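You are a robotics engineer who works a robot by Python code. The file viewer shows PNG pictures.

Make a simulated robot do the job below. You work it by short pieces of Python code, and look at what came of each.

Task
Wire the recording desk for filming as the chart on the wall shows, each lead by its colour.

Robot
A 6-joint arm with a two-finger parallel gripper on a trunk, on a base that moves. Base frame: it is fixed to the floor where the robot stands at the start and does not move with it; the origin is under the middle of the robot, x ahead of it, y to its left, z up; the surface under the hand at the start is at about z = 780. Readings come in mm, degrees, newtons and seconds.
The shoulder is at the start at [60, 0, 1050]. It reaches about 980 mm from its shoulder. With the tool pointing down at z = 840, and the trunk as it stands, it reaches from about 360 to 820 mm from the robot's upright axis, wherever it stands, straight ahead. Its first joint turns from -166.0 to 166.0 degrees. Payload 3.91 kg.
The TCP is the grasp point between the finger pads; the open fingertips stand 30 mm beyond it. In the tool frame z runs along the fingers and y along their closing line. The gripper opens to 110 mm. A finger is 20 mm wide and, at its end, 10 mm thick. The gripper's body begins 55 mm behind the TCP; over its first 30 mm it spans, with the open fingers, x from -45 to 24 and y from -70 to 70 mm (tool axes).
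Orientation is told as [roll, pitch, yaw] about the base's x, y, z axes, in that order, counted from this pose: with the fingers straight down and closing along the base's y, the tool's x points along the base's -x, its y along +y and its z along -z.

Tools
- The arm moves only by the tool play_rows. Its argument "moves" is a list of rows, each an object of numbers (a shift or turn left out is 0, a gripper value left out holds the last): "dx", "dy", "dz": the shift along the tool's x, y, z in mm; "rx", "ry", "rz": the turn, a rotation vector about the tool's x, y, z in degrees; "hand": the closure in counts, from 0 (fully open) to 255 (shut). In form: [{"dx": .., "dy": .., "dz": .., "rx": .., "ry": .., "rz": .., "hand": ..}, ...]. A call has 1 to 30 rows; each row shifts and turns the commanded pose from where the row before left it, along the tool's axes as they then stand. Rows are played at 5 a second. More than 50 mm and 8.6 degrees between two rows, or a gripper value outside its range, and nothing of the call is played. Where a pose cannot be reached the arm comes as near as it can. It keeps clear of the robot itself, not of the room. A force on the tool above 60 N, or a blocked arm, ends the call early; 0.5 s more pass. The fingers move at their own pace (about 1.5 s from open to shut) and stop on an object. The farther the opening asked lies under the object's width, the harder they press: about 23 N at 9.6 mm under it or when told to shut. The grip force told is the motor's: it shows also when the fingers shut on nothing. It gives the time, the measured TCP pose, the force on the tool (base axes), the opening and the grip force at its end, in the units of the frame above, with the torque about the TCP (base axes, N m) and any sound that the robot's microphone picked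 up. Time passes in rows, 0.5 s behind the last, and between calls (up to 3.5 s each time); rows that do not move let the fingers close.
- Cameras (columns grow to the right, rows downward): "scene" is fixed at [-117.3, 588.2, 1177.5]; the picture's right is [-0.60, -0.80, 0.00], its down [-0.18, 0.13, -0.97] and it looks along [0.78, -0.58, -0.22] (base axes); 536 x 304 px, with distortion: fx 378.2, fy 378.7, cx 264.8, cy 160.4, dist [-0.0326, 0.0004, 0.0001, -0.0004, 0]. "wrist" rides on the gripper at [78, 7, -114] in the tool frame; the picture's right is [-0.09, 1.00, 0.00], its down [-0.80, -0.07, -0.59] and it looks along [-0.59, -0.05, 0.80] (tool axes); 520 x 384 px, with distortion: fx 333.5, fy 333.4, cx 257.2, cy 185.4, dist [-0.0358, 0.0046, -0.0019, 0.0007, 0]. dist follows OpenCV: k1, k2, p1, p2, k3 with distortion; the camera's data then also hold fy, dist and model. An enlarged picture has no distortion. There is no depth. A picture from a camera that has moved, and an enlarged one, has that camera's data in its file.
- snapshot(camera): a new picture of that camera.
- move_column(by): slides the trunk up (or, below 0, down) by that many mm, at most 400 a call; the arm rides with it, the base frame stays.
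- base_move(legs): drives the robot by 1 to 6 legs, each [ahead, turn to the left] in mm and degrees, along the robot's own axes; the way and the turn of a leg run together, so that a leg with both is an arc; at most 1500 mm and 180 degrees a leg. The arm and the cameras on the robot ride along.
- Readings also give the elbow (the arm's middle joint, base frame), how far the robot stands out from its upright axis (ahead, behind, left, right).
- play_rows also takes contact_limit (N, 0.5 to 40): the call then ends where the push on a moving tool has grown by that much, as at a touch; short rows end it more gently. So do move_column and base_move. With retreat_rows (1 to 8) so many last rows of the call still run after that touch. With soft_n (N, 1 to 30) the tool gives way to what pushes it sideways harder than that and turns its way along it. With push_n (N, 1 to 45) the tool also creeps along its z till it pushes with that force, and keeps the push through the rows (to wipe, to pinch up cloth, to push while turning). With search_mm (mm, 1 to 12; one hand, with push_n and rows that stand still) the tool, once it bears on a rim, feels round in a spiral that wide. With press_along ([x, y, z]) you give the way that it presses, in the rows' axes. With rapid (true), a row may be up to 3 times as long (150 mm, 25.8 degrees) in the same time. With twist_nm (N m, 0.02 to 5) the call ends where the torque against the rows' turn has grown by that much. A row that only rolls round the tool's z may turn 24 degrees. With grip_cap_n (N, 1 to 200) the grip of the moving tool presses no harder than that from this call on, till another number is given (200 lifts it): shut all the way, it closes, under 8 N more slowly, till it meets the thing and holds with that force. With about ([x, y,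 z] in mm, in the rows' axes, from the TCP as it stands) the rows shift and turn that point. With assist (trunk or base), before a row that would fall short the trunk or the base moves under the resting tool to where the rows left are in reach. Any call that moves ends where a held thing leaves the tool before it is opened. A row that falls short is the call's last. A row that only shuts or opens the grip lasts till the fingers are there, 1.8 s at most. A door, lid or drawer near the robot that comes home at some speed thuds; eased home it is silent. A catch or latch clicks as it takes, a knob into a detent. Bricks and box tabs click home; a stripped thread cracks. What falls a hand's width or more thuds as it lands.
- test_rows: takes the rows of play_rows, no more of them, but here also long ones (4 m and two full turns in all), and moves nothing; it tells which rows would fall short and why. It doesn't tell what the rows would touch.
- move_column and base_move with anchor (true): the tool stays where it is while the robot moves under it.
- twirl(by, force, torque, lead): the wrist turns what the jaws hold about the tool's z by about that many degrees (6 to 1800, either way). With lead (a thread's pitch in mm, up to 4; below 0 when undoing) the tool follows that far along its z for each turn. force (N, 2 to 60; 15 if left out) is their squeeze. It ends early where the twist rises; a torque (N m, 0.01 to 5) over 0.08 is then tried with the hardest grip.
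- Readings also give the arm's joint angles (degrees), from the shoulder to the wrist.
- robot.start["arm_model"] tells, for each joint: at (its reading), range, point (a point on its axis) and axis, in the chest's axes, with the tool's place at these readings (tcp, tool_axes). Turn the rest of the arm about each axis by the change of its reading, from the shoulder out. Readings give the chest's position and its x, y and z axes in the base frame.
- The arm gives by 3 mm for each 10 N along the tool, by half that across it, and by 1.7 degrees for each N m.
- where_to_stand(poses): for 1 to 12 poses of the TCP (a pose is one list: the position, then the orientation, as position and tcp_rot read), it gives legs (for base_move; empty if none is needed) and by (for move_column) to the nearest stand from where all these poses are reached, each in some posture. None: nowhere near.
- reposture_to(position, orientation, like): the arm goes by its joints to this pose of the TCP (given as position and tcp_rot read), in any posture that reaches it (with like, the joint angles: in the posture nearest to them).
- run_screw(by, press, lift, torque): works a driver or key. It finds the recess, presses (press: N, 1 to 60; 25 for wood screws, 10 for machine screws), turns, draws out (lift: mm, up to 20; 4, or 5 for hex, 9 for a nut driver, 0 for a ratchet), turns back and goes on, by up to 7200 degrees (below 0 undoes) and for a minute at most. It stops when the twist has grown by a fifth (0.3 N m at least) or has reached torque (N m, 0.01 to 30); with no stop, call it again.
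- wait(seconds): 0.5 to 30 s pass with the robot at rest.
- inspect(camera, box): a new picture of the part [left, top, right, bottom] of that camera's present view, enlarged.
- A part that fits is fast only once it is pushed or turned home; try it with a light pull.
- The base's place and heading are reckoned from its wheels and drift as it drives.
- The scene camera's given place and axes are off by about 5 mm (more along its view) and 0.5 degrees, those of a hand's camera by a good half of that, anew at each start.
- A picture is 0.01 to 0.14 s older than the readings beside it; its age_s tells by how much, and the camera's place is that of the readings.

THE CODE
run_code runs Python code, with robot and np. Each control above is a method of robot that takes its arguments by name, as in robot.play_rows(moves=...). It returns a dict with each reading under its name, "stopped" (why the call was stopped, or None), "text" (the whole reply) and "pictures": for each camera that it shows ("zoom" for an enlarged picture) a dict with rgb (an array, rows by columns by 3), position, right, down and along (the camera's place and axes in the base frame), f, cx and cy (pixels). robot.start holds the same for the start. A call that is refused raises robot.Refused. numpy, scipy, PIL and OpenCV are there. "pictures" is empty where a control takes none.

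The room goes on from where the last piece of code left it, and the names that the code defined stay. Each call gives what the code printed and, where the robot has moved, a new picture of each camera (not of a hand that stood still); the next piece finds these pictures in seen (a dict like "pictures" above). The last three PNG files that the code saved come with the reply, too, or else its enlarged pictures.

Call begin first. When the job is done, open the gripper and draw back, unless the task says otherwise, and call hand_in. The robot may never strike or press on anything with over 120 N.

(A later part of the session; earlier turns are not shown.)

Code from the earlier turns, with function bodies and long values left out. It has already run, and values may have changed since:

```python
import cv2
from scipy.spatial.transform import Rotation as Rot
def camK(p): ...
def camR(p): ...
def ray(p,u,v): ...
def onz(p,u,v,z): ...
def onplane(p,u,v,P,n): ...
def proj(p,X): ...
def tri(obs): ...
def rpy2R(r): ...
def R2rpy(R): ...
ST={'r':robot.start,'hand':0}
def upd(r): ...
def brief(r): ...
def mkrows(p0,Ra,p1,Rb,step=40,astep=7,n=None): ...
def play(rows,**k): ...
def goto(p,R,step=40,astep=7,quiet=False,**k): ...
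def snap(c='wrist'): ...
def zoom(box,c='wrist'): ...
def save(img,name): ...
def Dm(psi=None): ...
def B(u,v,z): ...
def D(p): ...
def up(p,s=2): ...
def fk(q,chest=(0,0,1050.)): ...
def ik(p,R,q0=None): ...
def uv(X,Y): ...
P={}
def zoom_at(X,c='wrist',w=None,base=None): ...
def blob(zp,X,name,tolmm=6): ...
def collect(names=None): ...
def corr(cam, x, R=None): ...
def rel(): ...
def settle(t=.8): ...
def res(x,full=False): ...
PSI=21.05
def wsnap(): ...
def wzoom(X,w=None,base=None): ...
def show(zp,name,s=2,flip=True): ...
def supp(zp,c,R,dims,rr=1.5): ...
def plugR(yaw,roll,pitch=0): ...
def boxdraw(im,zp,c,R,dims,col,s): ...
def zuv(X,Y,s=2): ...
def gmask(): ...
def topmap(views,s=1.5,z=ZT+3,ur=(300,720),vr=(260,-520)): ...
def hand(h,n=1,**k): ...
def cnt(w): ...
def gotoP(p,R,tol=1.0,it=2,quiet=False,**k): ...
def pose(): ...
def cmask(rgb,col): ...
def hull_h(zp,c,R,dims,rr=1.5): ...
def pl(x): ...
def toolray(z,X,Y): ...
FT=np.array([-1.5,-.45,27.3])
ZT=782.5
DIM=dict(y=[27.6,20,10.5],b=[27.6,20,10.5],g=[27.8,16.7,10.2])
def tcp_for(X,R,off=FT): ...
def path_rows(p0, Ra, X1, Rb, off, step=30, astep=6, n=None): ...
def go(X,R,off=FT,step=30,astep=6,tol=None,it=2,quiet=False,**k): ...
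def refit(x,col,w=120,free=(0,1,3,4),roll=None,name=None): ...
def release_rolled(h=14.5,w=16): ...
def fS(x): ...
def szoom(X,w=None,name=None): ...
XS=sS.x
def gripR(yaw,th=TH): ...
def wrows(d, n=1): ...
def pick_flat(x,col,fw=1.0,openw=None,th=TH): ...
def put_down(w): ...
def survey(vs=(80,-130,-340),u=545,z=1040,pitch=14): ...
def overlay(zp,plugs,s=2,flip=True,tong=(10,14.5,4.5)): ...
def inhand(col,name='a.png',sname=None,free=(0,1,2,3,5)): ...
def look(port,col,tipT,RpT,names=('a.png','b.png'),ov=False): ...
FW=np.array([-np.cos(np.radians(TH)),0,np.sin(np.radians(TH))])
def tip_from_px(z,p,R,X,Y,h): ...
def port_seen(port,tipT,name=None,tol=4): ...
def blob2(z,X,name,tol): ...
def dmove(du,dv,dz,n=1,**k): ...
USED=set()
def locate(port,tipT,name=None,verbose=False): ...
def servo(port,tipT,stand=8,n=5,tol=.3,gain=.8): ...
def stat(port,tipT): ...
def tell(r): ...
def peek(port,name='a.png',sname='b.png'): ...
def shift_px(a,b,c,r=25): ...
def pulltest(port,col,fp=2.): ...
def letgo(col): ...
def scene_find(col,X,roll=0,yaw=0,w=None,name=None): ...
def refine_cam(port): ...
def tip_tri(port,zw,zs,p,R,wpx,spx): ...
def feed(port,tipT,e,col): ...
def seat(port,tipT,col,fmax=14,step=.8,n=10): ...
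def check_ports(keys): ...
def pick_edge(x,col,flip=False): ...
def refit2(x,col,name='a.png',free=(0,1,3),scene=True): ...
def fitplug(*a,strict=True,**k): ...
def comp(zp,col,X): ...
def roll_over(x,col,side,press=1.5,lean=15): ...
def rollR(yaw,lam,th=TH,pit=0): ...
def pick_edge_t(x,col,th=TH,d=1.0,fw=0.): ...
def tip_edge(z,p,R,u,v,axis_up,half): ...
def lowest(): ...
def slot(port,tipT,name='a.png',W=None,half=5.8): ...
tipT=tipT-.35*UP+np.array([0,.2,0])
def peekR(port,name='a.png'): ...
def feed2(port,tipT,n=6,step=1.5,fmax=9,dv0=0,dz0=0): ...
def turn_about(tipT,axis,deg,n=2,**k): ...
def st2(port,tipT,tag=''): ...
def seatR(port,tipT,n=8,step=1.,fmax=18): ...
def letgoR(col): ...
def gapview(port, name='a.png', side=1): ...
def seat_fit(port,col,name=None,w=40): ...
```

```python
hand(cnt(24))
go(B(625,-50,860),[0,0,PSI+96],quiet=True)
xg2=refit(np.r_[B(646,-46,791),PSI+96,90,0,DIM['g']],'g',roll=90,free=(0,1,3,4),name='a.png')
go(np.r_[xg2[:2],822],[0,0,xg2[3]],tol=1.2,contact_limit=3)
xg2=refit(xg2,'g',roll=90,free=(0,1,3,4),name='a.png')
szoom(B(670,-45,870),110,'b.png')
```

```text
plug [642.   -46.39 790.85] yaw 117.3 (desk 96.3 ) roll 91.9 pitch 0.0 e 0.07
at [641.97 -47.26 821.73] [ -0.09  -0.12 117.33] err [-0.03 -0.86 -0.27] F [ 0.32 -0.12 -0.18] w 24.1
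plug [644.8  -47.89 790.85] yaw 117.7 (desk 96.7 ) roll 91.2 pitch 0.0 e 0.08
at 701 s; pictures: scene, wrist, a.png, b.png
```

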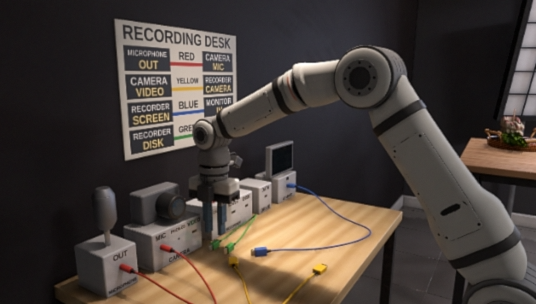

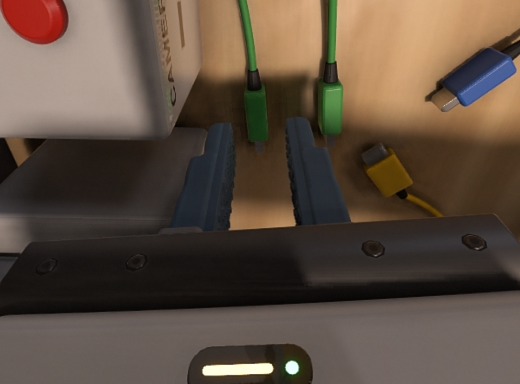

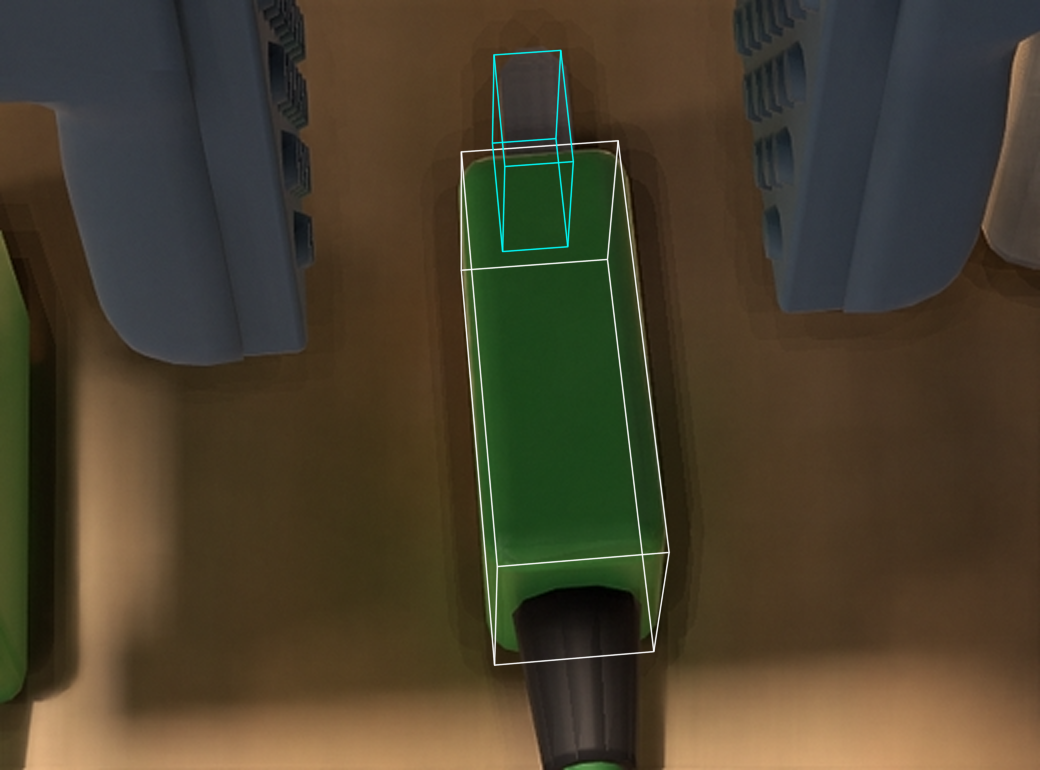

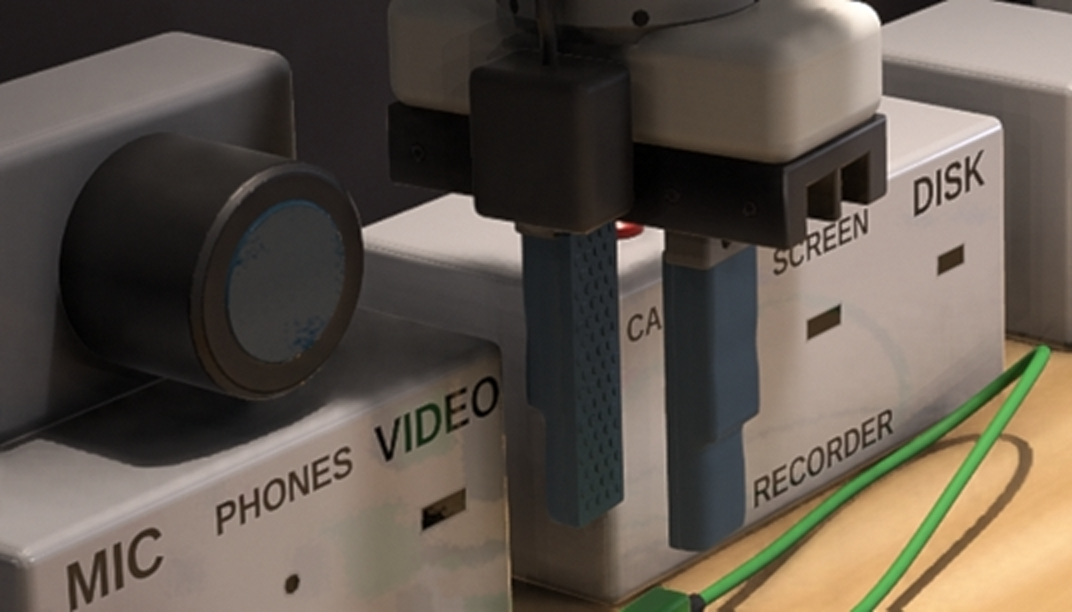

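```python
X=np.r_[xg2[:2],ZT+7.5]
go(X,[0,0,xg2[3]],tol=1.2,it=1,contact_limit=3);brief(hand(255,3))
go(X+B(-3,0,45),[0,0,xg2[3]],quiet=True)
go(B(635,-80,840),[0,0,PSI+65],step=10,astep=4,quiet=True)
z1=szoom(B(570,-190,800),170)
go(B(620,-170,835),[0,0,PSI+25],step=12,astep=4,quiet=True)
z2=szoom(B(570,-190,800),170)
save(cv2.resize(np.vstack([z1['rgb'],z2['rgb']]),None,fx=1.7,fy=1.7,interpolation=cv2.INTER_CUBIC),'b.png')
```

```text
at [644.17 -48.22 789.03] [  0.42   0.1  117.83] err [-0.63 -0.33 -0.97] F [0.32 0.11 0.09] w 24.1
t 705.8 pos [618.6, 184.7, 815.5] rot [0.4, 0.1, 117.8] F [0.5, 0.4, -0.1] T [-0.02, 0.0, 0.01] w 10.2 gf 22.3 stop None
at 713 s; pictures: scene, wrist, b.png
```

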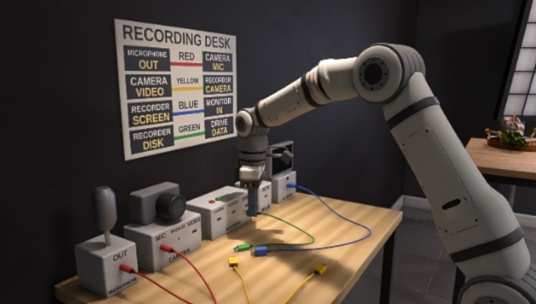

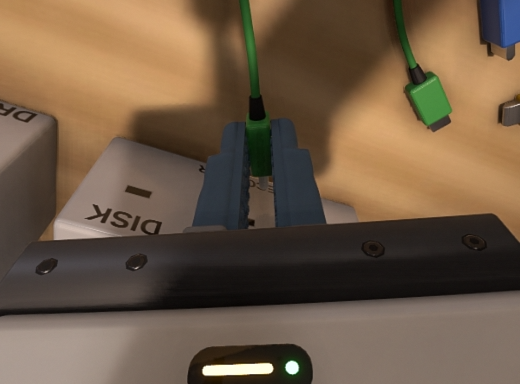

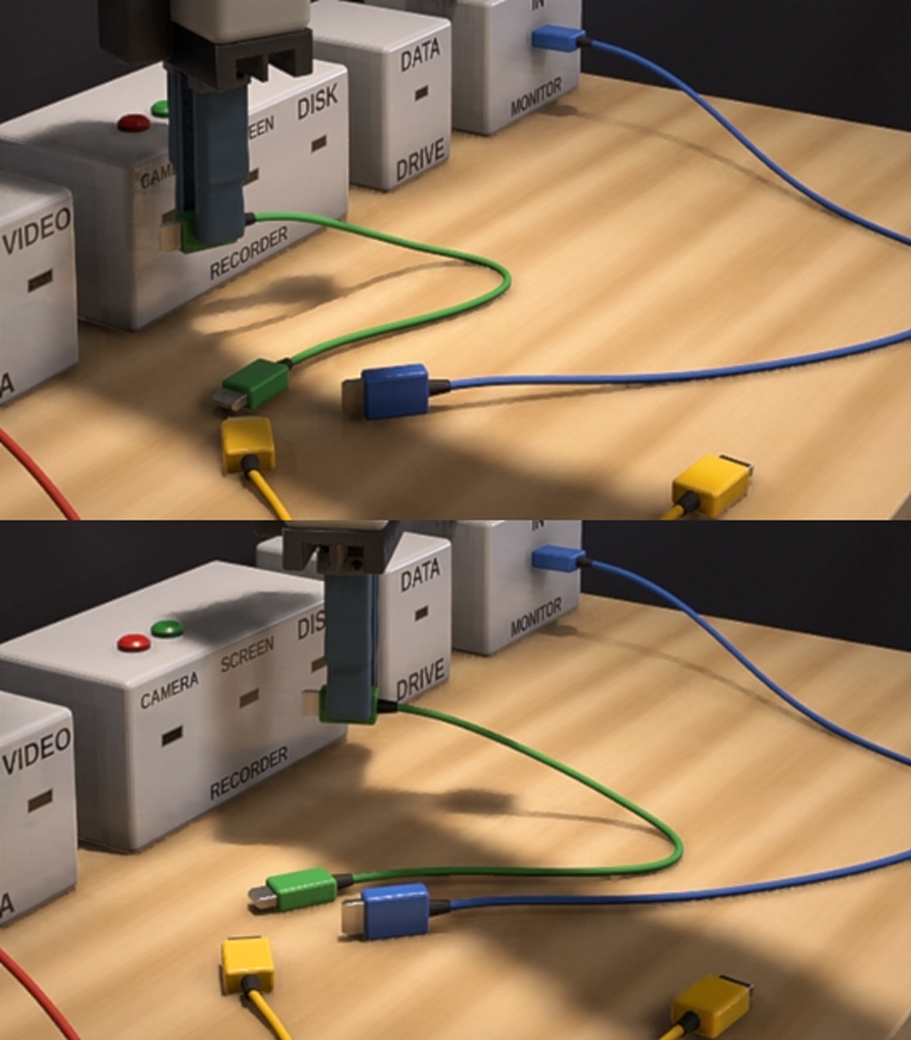

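```python
go(B(605,-270,820),[0,0,PSI-5],step=12,astep=4,quiet=True)
go(B(600,-340,802),[0,0,PSI-25],step=12,astep=4)
z1=szoom(B(570,-220,800),170)
go(B(600,-340,802),[-53,0,PSI-25],contact_limit=5);print(lowest())
release_rolled(h=14)
go(B(580,-330,880),gripR(PSI-25),quiet=True)
z2=szoom(B(570,-220,800),170)
save(cv2.resize(np.vstack([z1['rgb'],z2['rgb']]),None,fx=1.7,fy=1.7,interpolation=cv2.INTER_CUBIC),'b.png')
```

```text
at [ 599.47 -340.36  802.08] [-0.22 -0.07 -3.58] err [-0.53 -0.36  0.08] F [ 0.23 -0.14  0.21] w 10.2
t 719.9 pos [680.4, -85.5, 823.1] rot [-38.4, 0.0, -4.1] F [-4.0, -1.7, 3.4] T [0.39, -0.25, 0.35] w 10.2 gf 23.5 stop stopped in row 9: the force on the tool changed by as much as was asked; the commanded pose now lies on the row's line, as far along as the tool got
[51.5, 51.5, 65.2]
t 721.0 pos [681.7, -85.5, 819.1] rot [-38.1, 0.0, -3.9] F [-0.9, -0.1, 0.1] T [-0.02, -0.03, 0.0] w 10.2 gf 23.3 stop stopped in row 1: the force on the tool changed by as much as was asked; the commanded pose now lies on the row's line, as far along as the tool got
t 723.1 pos [682.6, -57.8, 854.5] rot [-38.5, 0.2, -3.8] F [-5.5, -4.1, 0.0] T [0.01, -0.03, 0.28] w 15.9 gf 0.0 stop None
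at 727 s; pictures: scene, wrist, b.png
```

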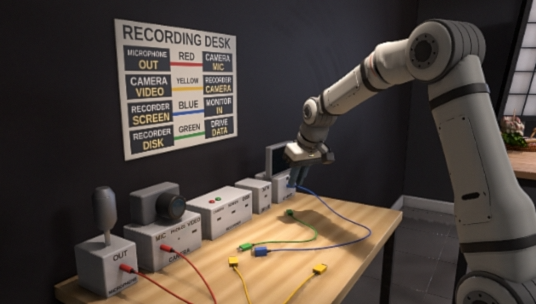

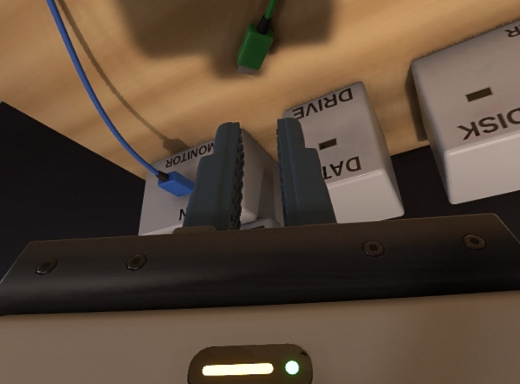

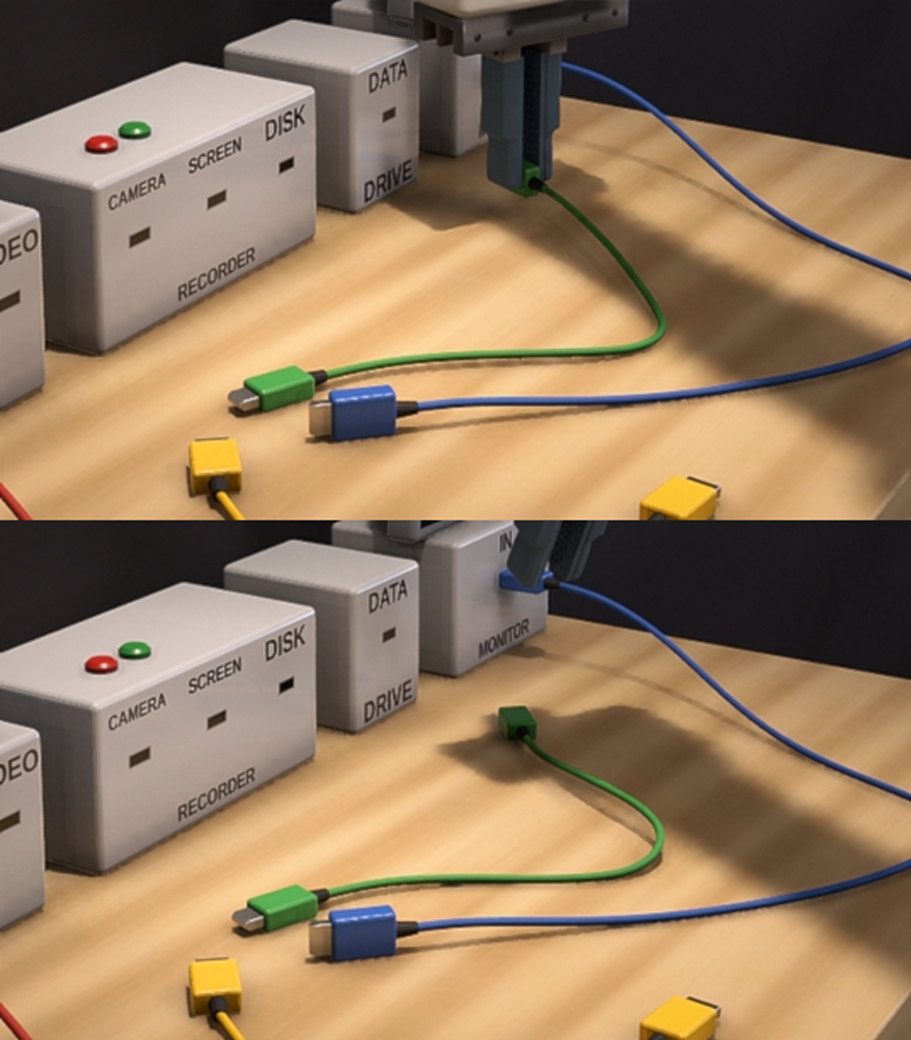

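```python
_go=go
def go(*a,must=True,**k):
    ok=_go(*a,**k)
    if must and not ok: raise RuntimeError('move stopped')
    return ok
def check_ports(keys):
    for k in keys:
        z=szoom(P[k]);u,v=proj(z,P[k])[0];g=cv2.GaussianBlur(z['rgb'].astype(np.float32).max(2),(0,0),.7)
        s=z['f']/np.dot(P[k]-z['position'],z['along']);bg=np.median(g[int(v+5*s):int(v+9*s),int(u-4*s):int(u+4*s)])
        n,lab,st,ce=cv2.connectedComponentsWithStats((g<.72*bg).astype(np.uint8))
        i=1+np.argmin(np.hypot(*(ce[1:]-[u,v]).T)+1e3*(st[1:,4]<20))
        print(k,D(onplane(z,*ce[i],P[k],B(1,0,0))-P[k]))
check_ports(['DATA','DISK','SCREEN','CAMERA','VIDEO'])
hand(cnt(45))
go(B(590,-340,825),gripR(PSI-35),quiet=True)
b=wsnap();z=wzoom(B(598,-342,788),160,b);c=comp(z,'g',B(598,-342,788));c0=onz(z,*((c.max(0)+c.min(0))/2),788)
xg2=refit2(np.r_[c0,PSI-40,0,0,DIM['g']],'g')
```

```text
DATA [ 0.   -0.21  0.03]
DISK [ 0.   -0.05  0.16]
SCREEN [0.   0.02 0.13]
CAMERA [-0.  -0.2  0.1]
VIDEO [-0.    0.14  0.08]
plug [ 600.94 -340.45  787.6 ] yaw -28.7 (desk -49.7 ) roll 0.0 pitch 0.0 e 0.07
two views [ 601.04 -340.52  787.48] [-28.7   -0.21   0.03] 0.11
at 729 s; pictures: scene, wrist, a.png
```

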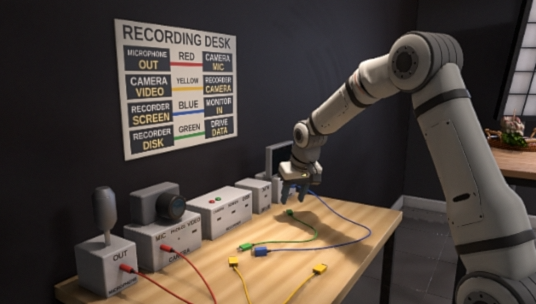

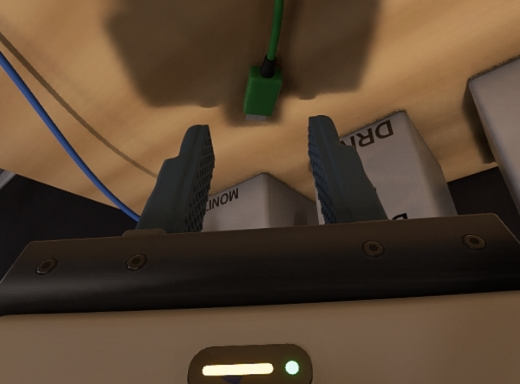

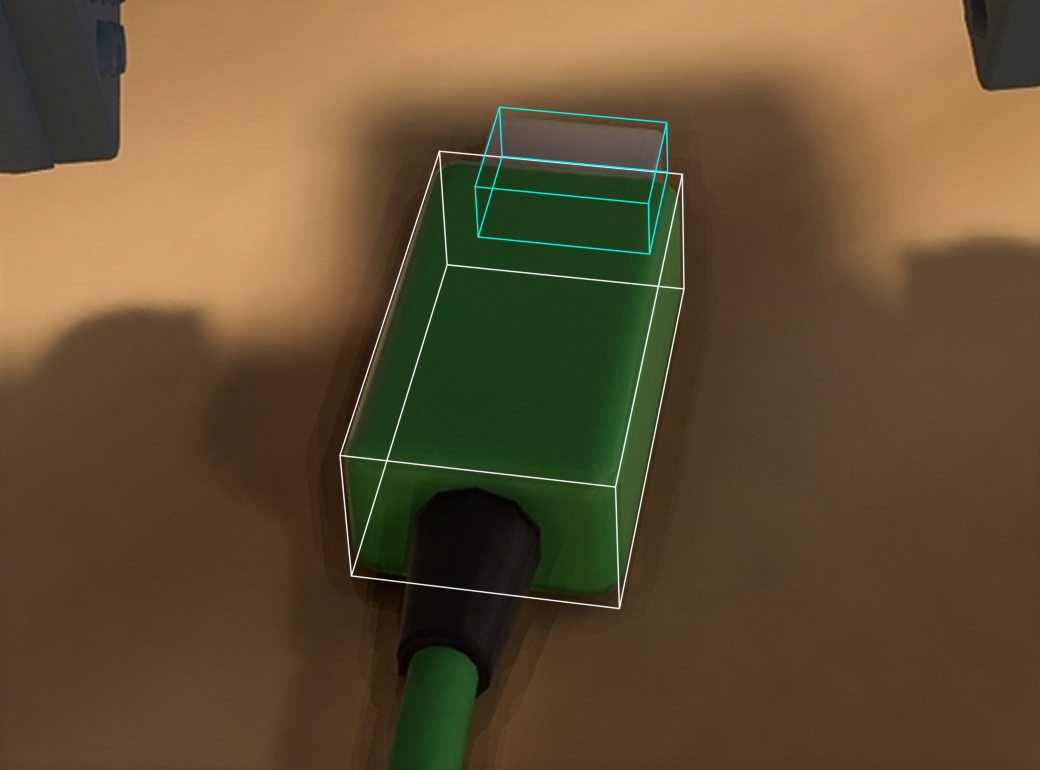

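```python
DEV=[((672.4,745),(155,225),(780,866)),((683,730),(167,213),(866,995)),((672.4,770),(-33,114),(780,866)),((668,700),(12,68),(875,934)),((698,750),(-8,88),(866,942)),((672.4,770),(-252,-68),(780,866)),((690,720),(-140,-90),(866,873)),((672.4,770),(-355,-285),(780,866)),((672.4,770),(-511,-399),(780,866)),((689,712),(-517,-393),(866,968))]
def _grid(xs,ys,zs): return [[x,y,z] for x in np.linspace(*xs,4) for y in np.linspace(*ys,8) for z in np.linspace(*zs,4)]
HP=np.array(_grid((-25,23),(-56,56),(-57,-105))+_grid((-47,-25),(-20,20),(-62,-102))+_grid((62,100),(-12,26),(-98,-138))+[[36*np.cos(t),36*np.sin(t),z] for t in np.arange(0,6.28,.4) for z in(-110,-135,-160)]+[[48*np.cos(t),48*np.sin(t),z] for t in np.arange(0,6.28,.4) for z in(-185,-205,-230)])
def clearance(p,R):
    X=(p+HP@R.T)@Dm();d=1e9
    for bx in DEV:
        lo=np.array([b[0] for b in bx]);hi=np.array([b[1] for b in bx]);q=np.maximum(lo-X,X-hi)
        d=min(d,(np.linalg.norm(np.maximum(q,0),axis=1)+np.minimum(q.max(1),0)).min())
    return d
def go(X,R,off=FT,must=True,minc=3,**k):
    if np.shape(R)==(3,): R=rpy2R(R)
    p0,Ra=pose();X0=p0+Ra@off;rv=Rot.from_matrix(Ra.T@R).as_rotvec();cs=[]
    for t in np.linspace(0,1,21)[1:]:
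        Rn=Ra@Rot.from_rotvec(rv*t).as_matrix();cs.append(clearance(X0+(np.array(X)-X0)*t-Rn@off,Rn))
    if min(cs)<minc: raise RuntimeError('hand would come within %.1f mm of a device'%min(cs))
    ok=_go(X,R,off=off,**k)
    if must and not ok: raise RuntimeError('move stopped')
    return ok
Rb=rpy2R([-38,0,PSI-25]);print('earlier contact pose clearance',clearance(tcp_for(B(600,-340,802),Rb),Rb))
pick_flat(xg2,'g',fw=0,openw=29)
p,R=pose();Xc=p+R@FT;hgrip=ZT+5.1-Xc[2];print('h',hgrip)
go(Xc+[0,0,35],R,quiet=True)
go(B(632,-319.5,832),gripR(PSI),step=12,astep=4)
tipT=FT+22.3*FW+np.array([0,-.4,0])
zw,zs,p,R=look('DATA','g',tipT,None)
```

```text
earlier contact pose clearance 1.1176309313823367
at [ 600.58 -340.2   790.29] [  0.64 -24.94 -28.84] err [-0.36  0.25 -0.24] F [ 0.17  0.16 -0.1 ] w 29.3
touch [ 601.61 -341.11  786.84] [-0.1, 0.4, 0.7]
t 740.1 pos [671.8, -96.6, 814.6] rot [0.5, -24.9, -28.8] F [-0.4, -0.1, 0.2] T [-0.01, 0.03, 0.02] w 15.9 gf 22.8 stop None
grip at [ 600.97 -340.98  789.68]
h -2.0808244668529596
at [ 629.32 -321.47  833.48] [ -0.15 -25.03  21.21] err [-2.68 -1.97  1.48] F [-0.13 -0.34 -0.19] w 15.9
tip-port [-21.05  -1.51   1.08]
at 745 s; pictures: scene, wrist, a.png, b.png
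```

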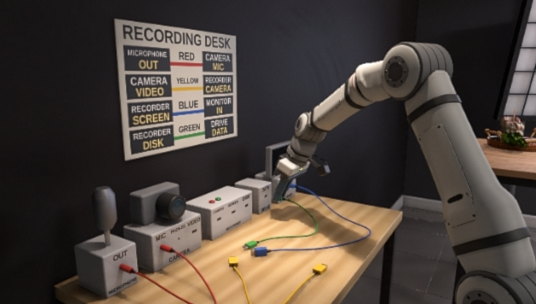

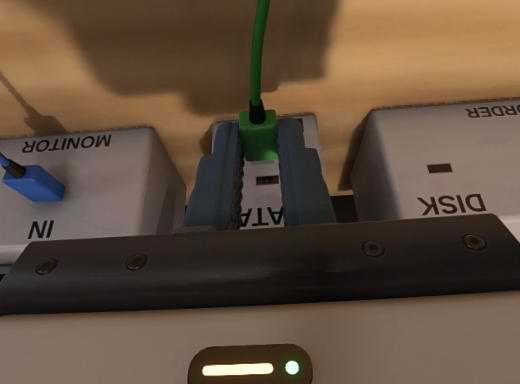

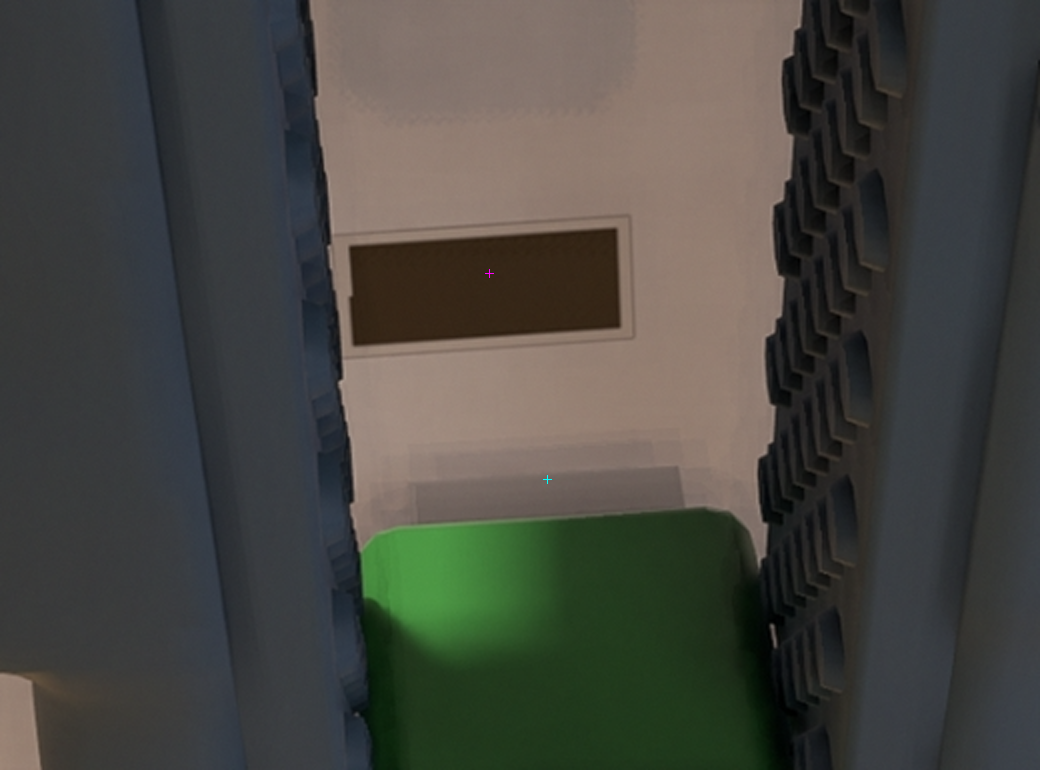

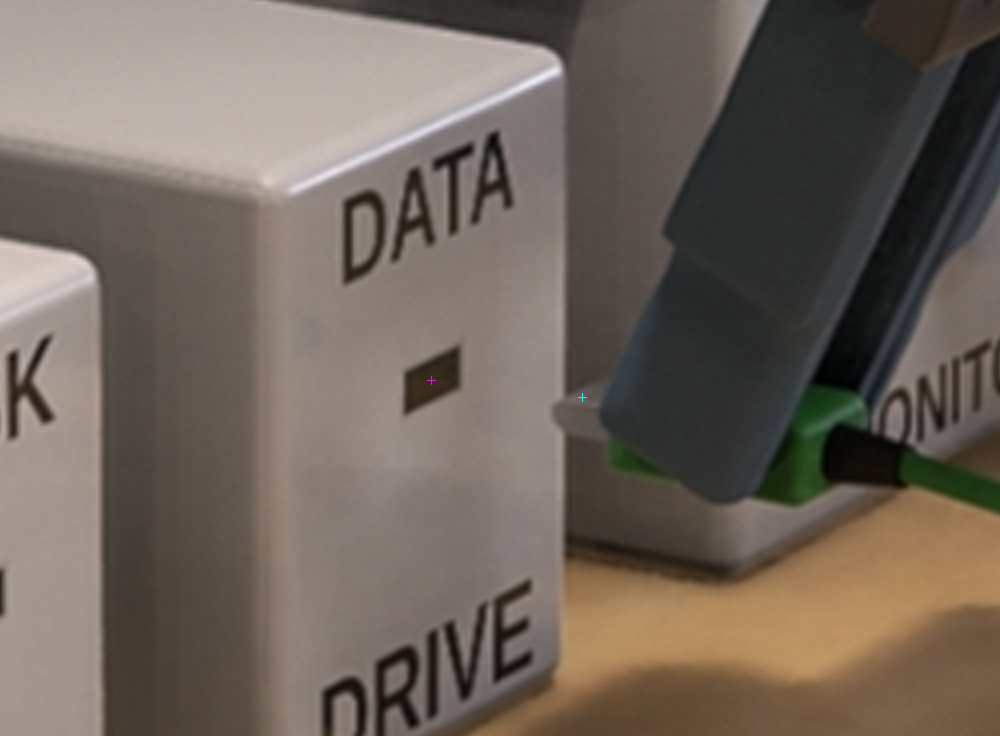

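```python
tipT=tip_tri('DATA',zw,zs,p,R,(548,498),(574,403))
e=servo('DATA',tipT,stand=10,n=4,tol=.45)
```

```text
tip [-21.55  -0.88  38.02] fw 22.7 up -1.25 miss [0.02, 0.02] ['DATA', 'DISK'] port-tip [19.82  1.82 -0.09]
port-tip [19.82  1.79 -0.14] ['DATA', 'DISK']
port-tip [10.01  0.2  -1.  ] ['DATA', 'DISK']
port-tip [10.04  0.25  0.35] ['DATA', 'DISK']
at 748 s; pictures: scene, wrist, a.png
```

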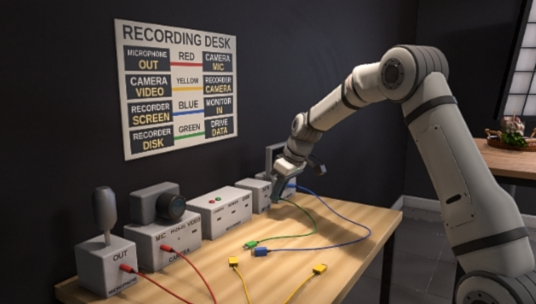

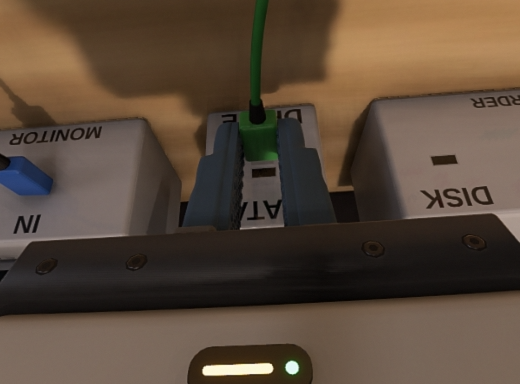

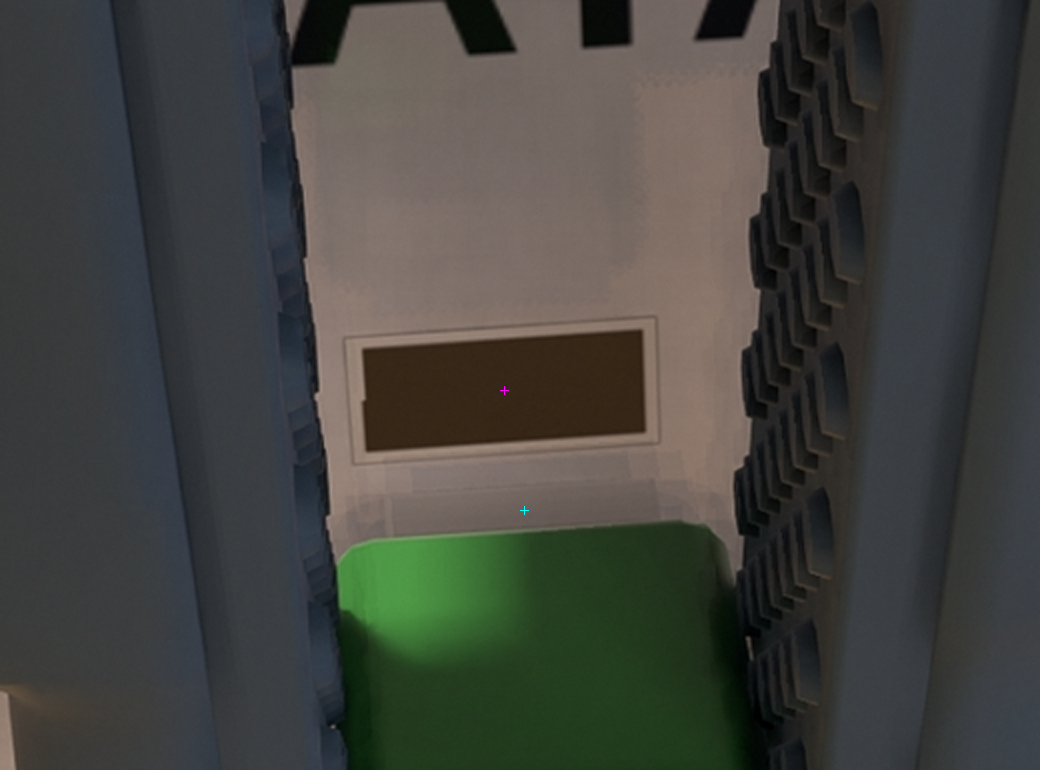

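```python
ok=feed('DATA',tipT,e,'g');print(ok);peek('DATA')
```

```text
F [-3.08 -0.69  0.59] tip [ 2.08 -0.6  -1.73] None
F [-5.18 -0.26 -0.87] tip [ 2.23  0.61 -2.01] None
F [-8.04  1.22  1.18] tip [ 4.53 -0.29 -1.14] None
True
at 754 s; pictures: scene, wrist, a.png, b.png
```

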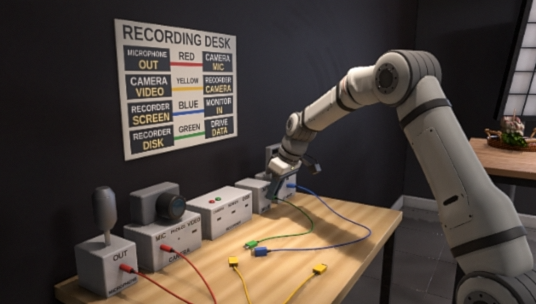

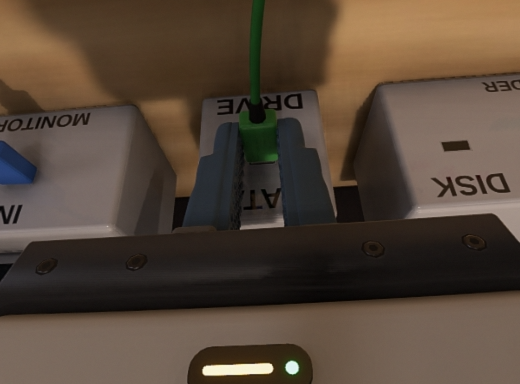

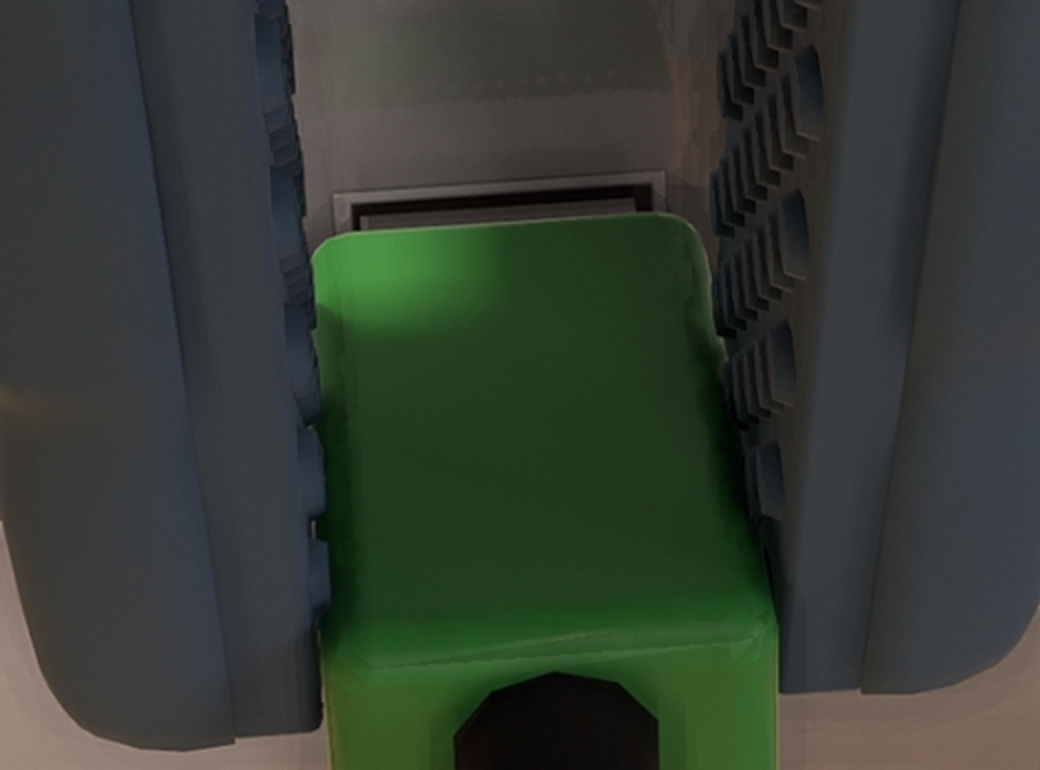

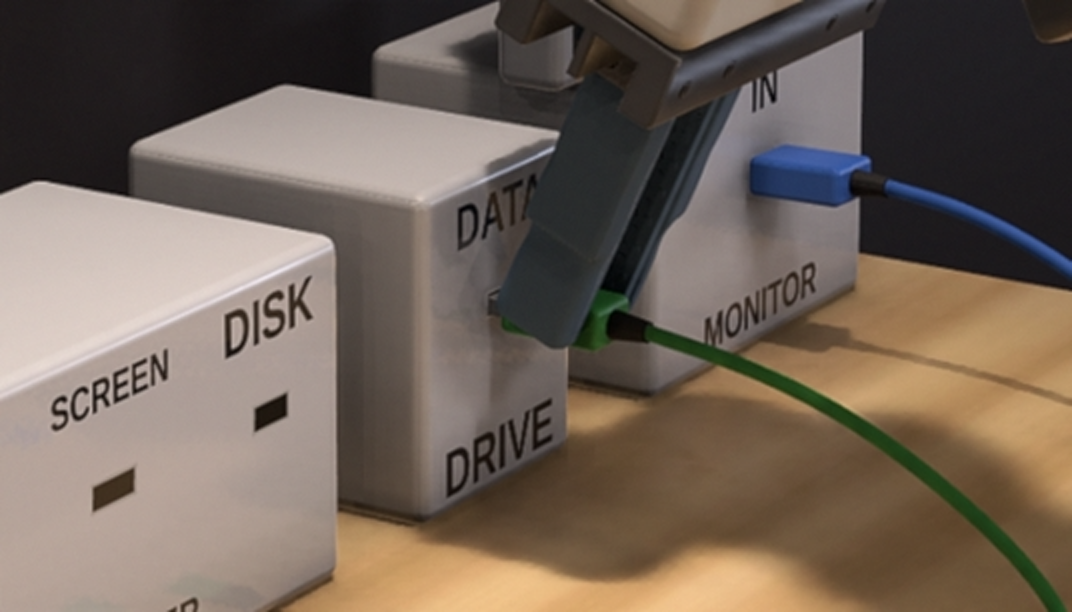

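```python
def seat(port,tipT,col,fmax=17,step=1.,n=12):
    Xr=P[port]-B(DIM[col][0]+4,0,0);Xd=P[port]+B(0,0,-42)
    ctr=P[port]-B(12,0,15);z0=szoom(ctr,60);c=proj(z0,Xr)[0];du=proj(z0,Xr+B(1,0,0))[0]-c;cd=proj(z0,Xd)[0];cd[1]=min(cd[1],262)
    F=D(settle(.5)['mean force']);tot=0;zp=z0
    for i in range(n):
        r=dmove(step,np.clip(F[1]*.1,-.4,.4),np.clip(F[2]*.12,-.4,.4),2,contact_limit=14);st=r['stopped']
        if st or 'click' in r['text'] or 'sound' in r['text']: tell(r)
        r=settle(.6);F=D(r['mean force']);z1=szoom(ctr,60)
        tot+=shift_px(zp,z1,c+du*tot,16)@du/(du@du);zp=z1
        dev=shift_px(z0,z1,cd,22)@du/(du@du)
        print('F',F,'T',D(r['ft_torque']),'plug advance',round(tot,2),'device',round(dev,2))
        if F[0]<-fmax or dev>1.5 or st: break
    show(z1,'b.png',flip=False);stat(port,tipT)
seat('DATA',tipT,'g')
```

```text
F [-8.94  0.72  1.06] T [ 0.01  0.21 -0.01] plug advance 0.0 device 0.0
F [-10.19  -0.45  -0.64] T [ 0.01  0.32 -0.03] plug advance 0.61 device 0.0
F [-8.01 -0.39  1.06] T [-0.02  0.17 -0.03] plug advance 2.79 device 0.0
F [-8.69 -2.28  0.95] T [-0.05  0.23 -0.09] plug advance 3.56 device 0.0
F [-8.45  0.83  0.24] T [0.05 0.21 0.07] plug advance 4.47 device 0.0
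F [-11.72  -0.47   0.27] T [-0.04  0.32 -0.01] plug advance 4.6 device 0.0
F [-11.04   3.11  -1.36] T [0.06 0.37 0.1 ] plug advance 4.61 device 0.0
F [-15.42   0.63  -1.49] T [0.02 0.52 0.06] plug advance 4.74 device 0.0
F [-20.46   0.52  -1.29] T [0.03 0.63 0.06] plug advance 4.8 device 0.0
   tip-port [ 9.64 -0.16 -0.35] F [-20.5    0.74  -0.92] T [-0.18, 0.6, 0.04] w 15.9
at 767 s; pictures: scene, wrist, b.png
```

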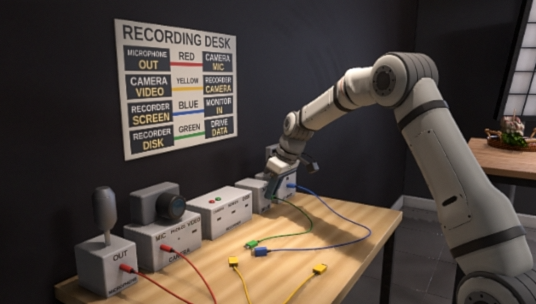

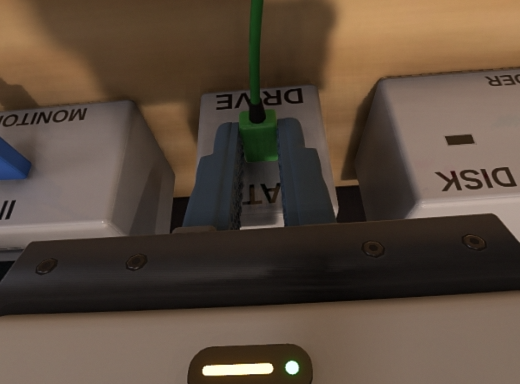

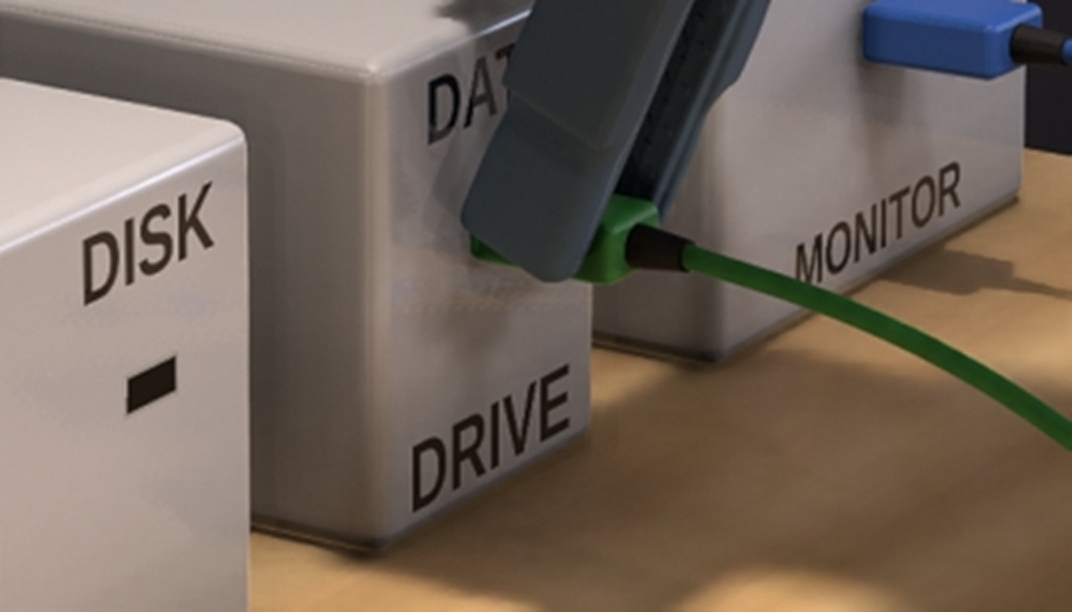

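```python
def letgo(col):
    F=D(settle(.6)['mean force'])
    dmove(min(0,(F[0]+4)*.28),F[1]*.12,F[2]*.15,2);F=D(settle(.6)['mean force']);print('before opening',F)
    hand(cnt(DIM[col][1]+12),2)
    dmove(-8,0,18,2);dmove(-25,0,45,2);settle(.5)
letgo('g');USED.add('DATA')
go(B(570,-200,910),gripR(PSI+30),quiet=True)
seat_fit('DATA','g','b.png')
Sc=corr(snap('scene'),XS);X=onz(Sc,251,244.5,788);print(D(X))
hand(cnt(45))
go(np.r_[X[:2],825],gripR(PSI+65),quiet=True)
b=wsnap();z=wzoom(X,160,b);c=comp(z,'g',X);c0=onz(z,*((c.max(0)+c.min(0))/2),788)
xg1=refit2(np.r_[c0,PSI+65,0,0,DIM['g']],'g')
```

```text
before opening [-6.19  0.64  1.79]
DATA body offset from flush [-0.11  0.   -0.06] e 0.15
[574.32 -98.45 788.  ]
plug [575.72 -98.64 787.6 ] yaw 101.4 (desk 80.3 ) roll 0.0 pitch 0.0 e 0.17
bad plug fit 1.02 at [ 574.19 -101.1   788.87]
at 778 s; pictures: scene, wrist, b.png, a.png
```

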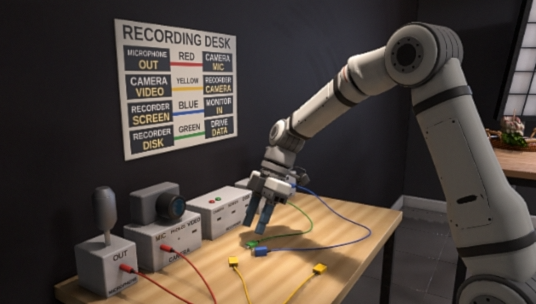

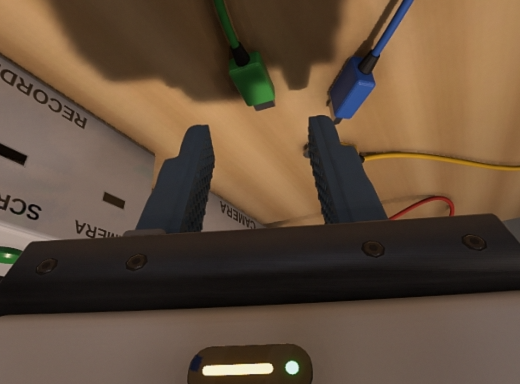

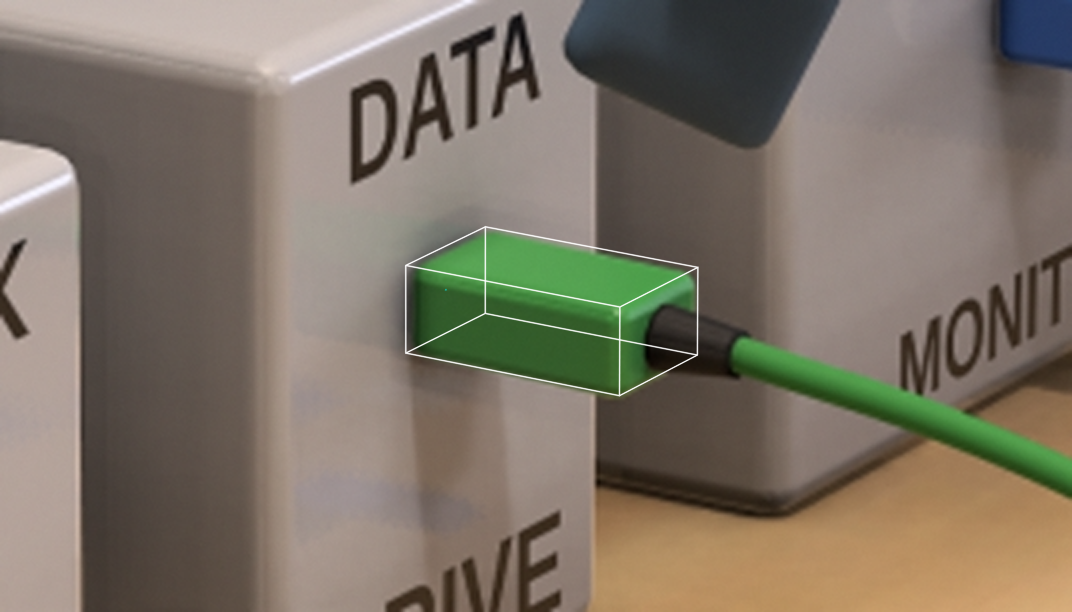

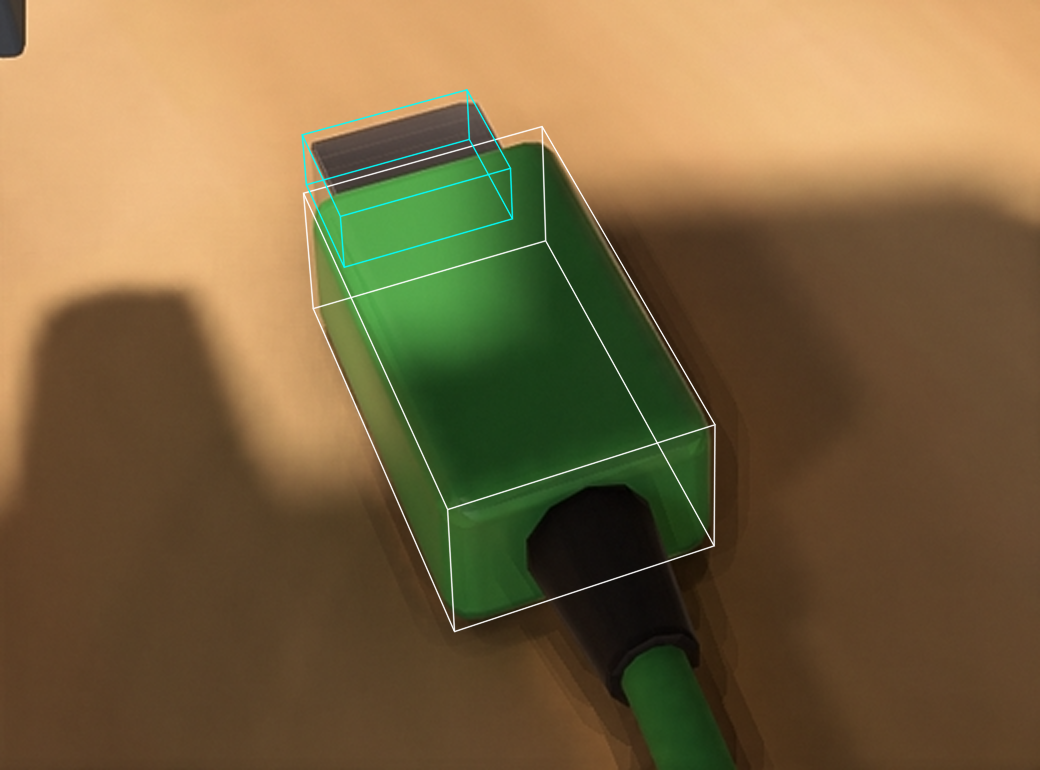

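```python
pick_flat(xg1,'g',fw=0,openw=28)
p,R=pose();Xc=p+R@FT
go(Xc+[0,0,35],R,quiet=True)
go(B(595,-170,835),gripR(PSI+35),step=12,astep=4,quiet=True)
go(B(631,-219.7,832.5),gripR(PSI),step=12,astep=4)
zw,zs,p,R=look('DISK','g',tipT,None);szoom(B(560,-250,800),170,'c.png')
```

```text
at [576.75 -98.82 790.93] [  0.2  -25.08 101.35] err [ 1.04 -0.18  0.4 ] F [-0.6   0.23 -0.08] w 28.0
touch [575.79 -98.08 787.18] [-0.2, 0.0, 1.1]
t 788.3 pos [574.1, 103.0, 812.5] rot [0.2, -25.2, 101.3] F [0.3, 0.5, 0.2] T [-0.02, 0.01, 0.02] w 16.1 gf 23.5 stop None
grip at [575.16 -98.17 787.9 ]
at [ 632.89 -219.4   829.98] [ -0.01 -25.12  20.83] err [ 1.89  0.3  -2.52] F [ 0.44 -0.09 -0.11] w 16.1
tip-port [-16.64  -0.66  -3.04]
at 796 s; pictures: scene, wrist, a.png, b.png, c.png
```

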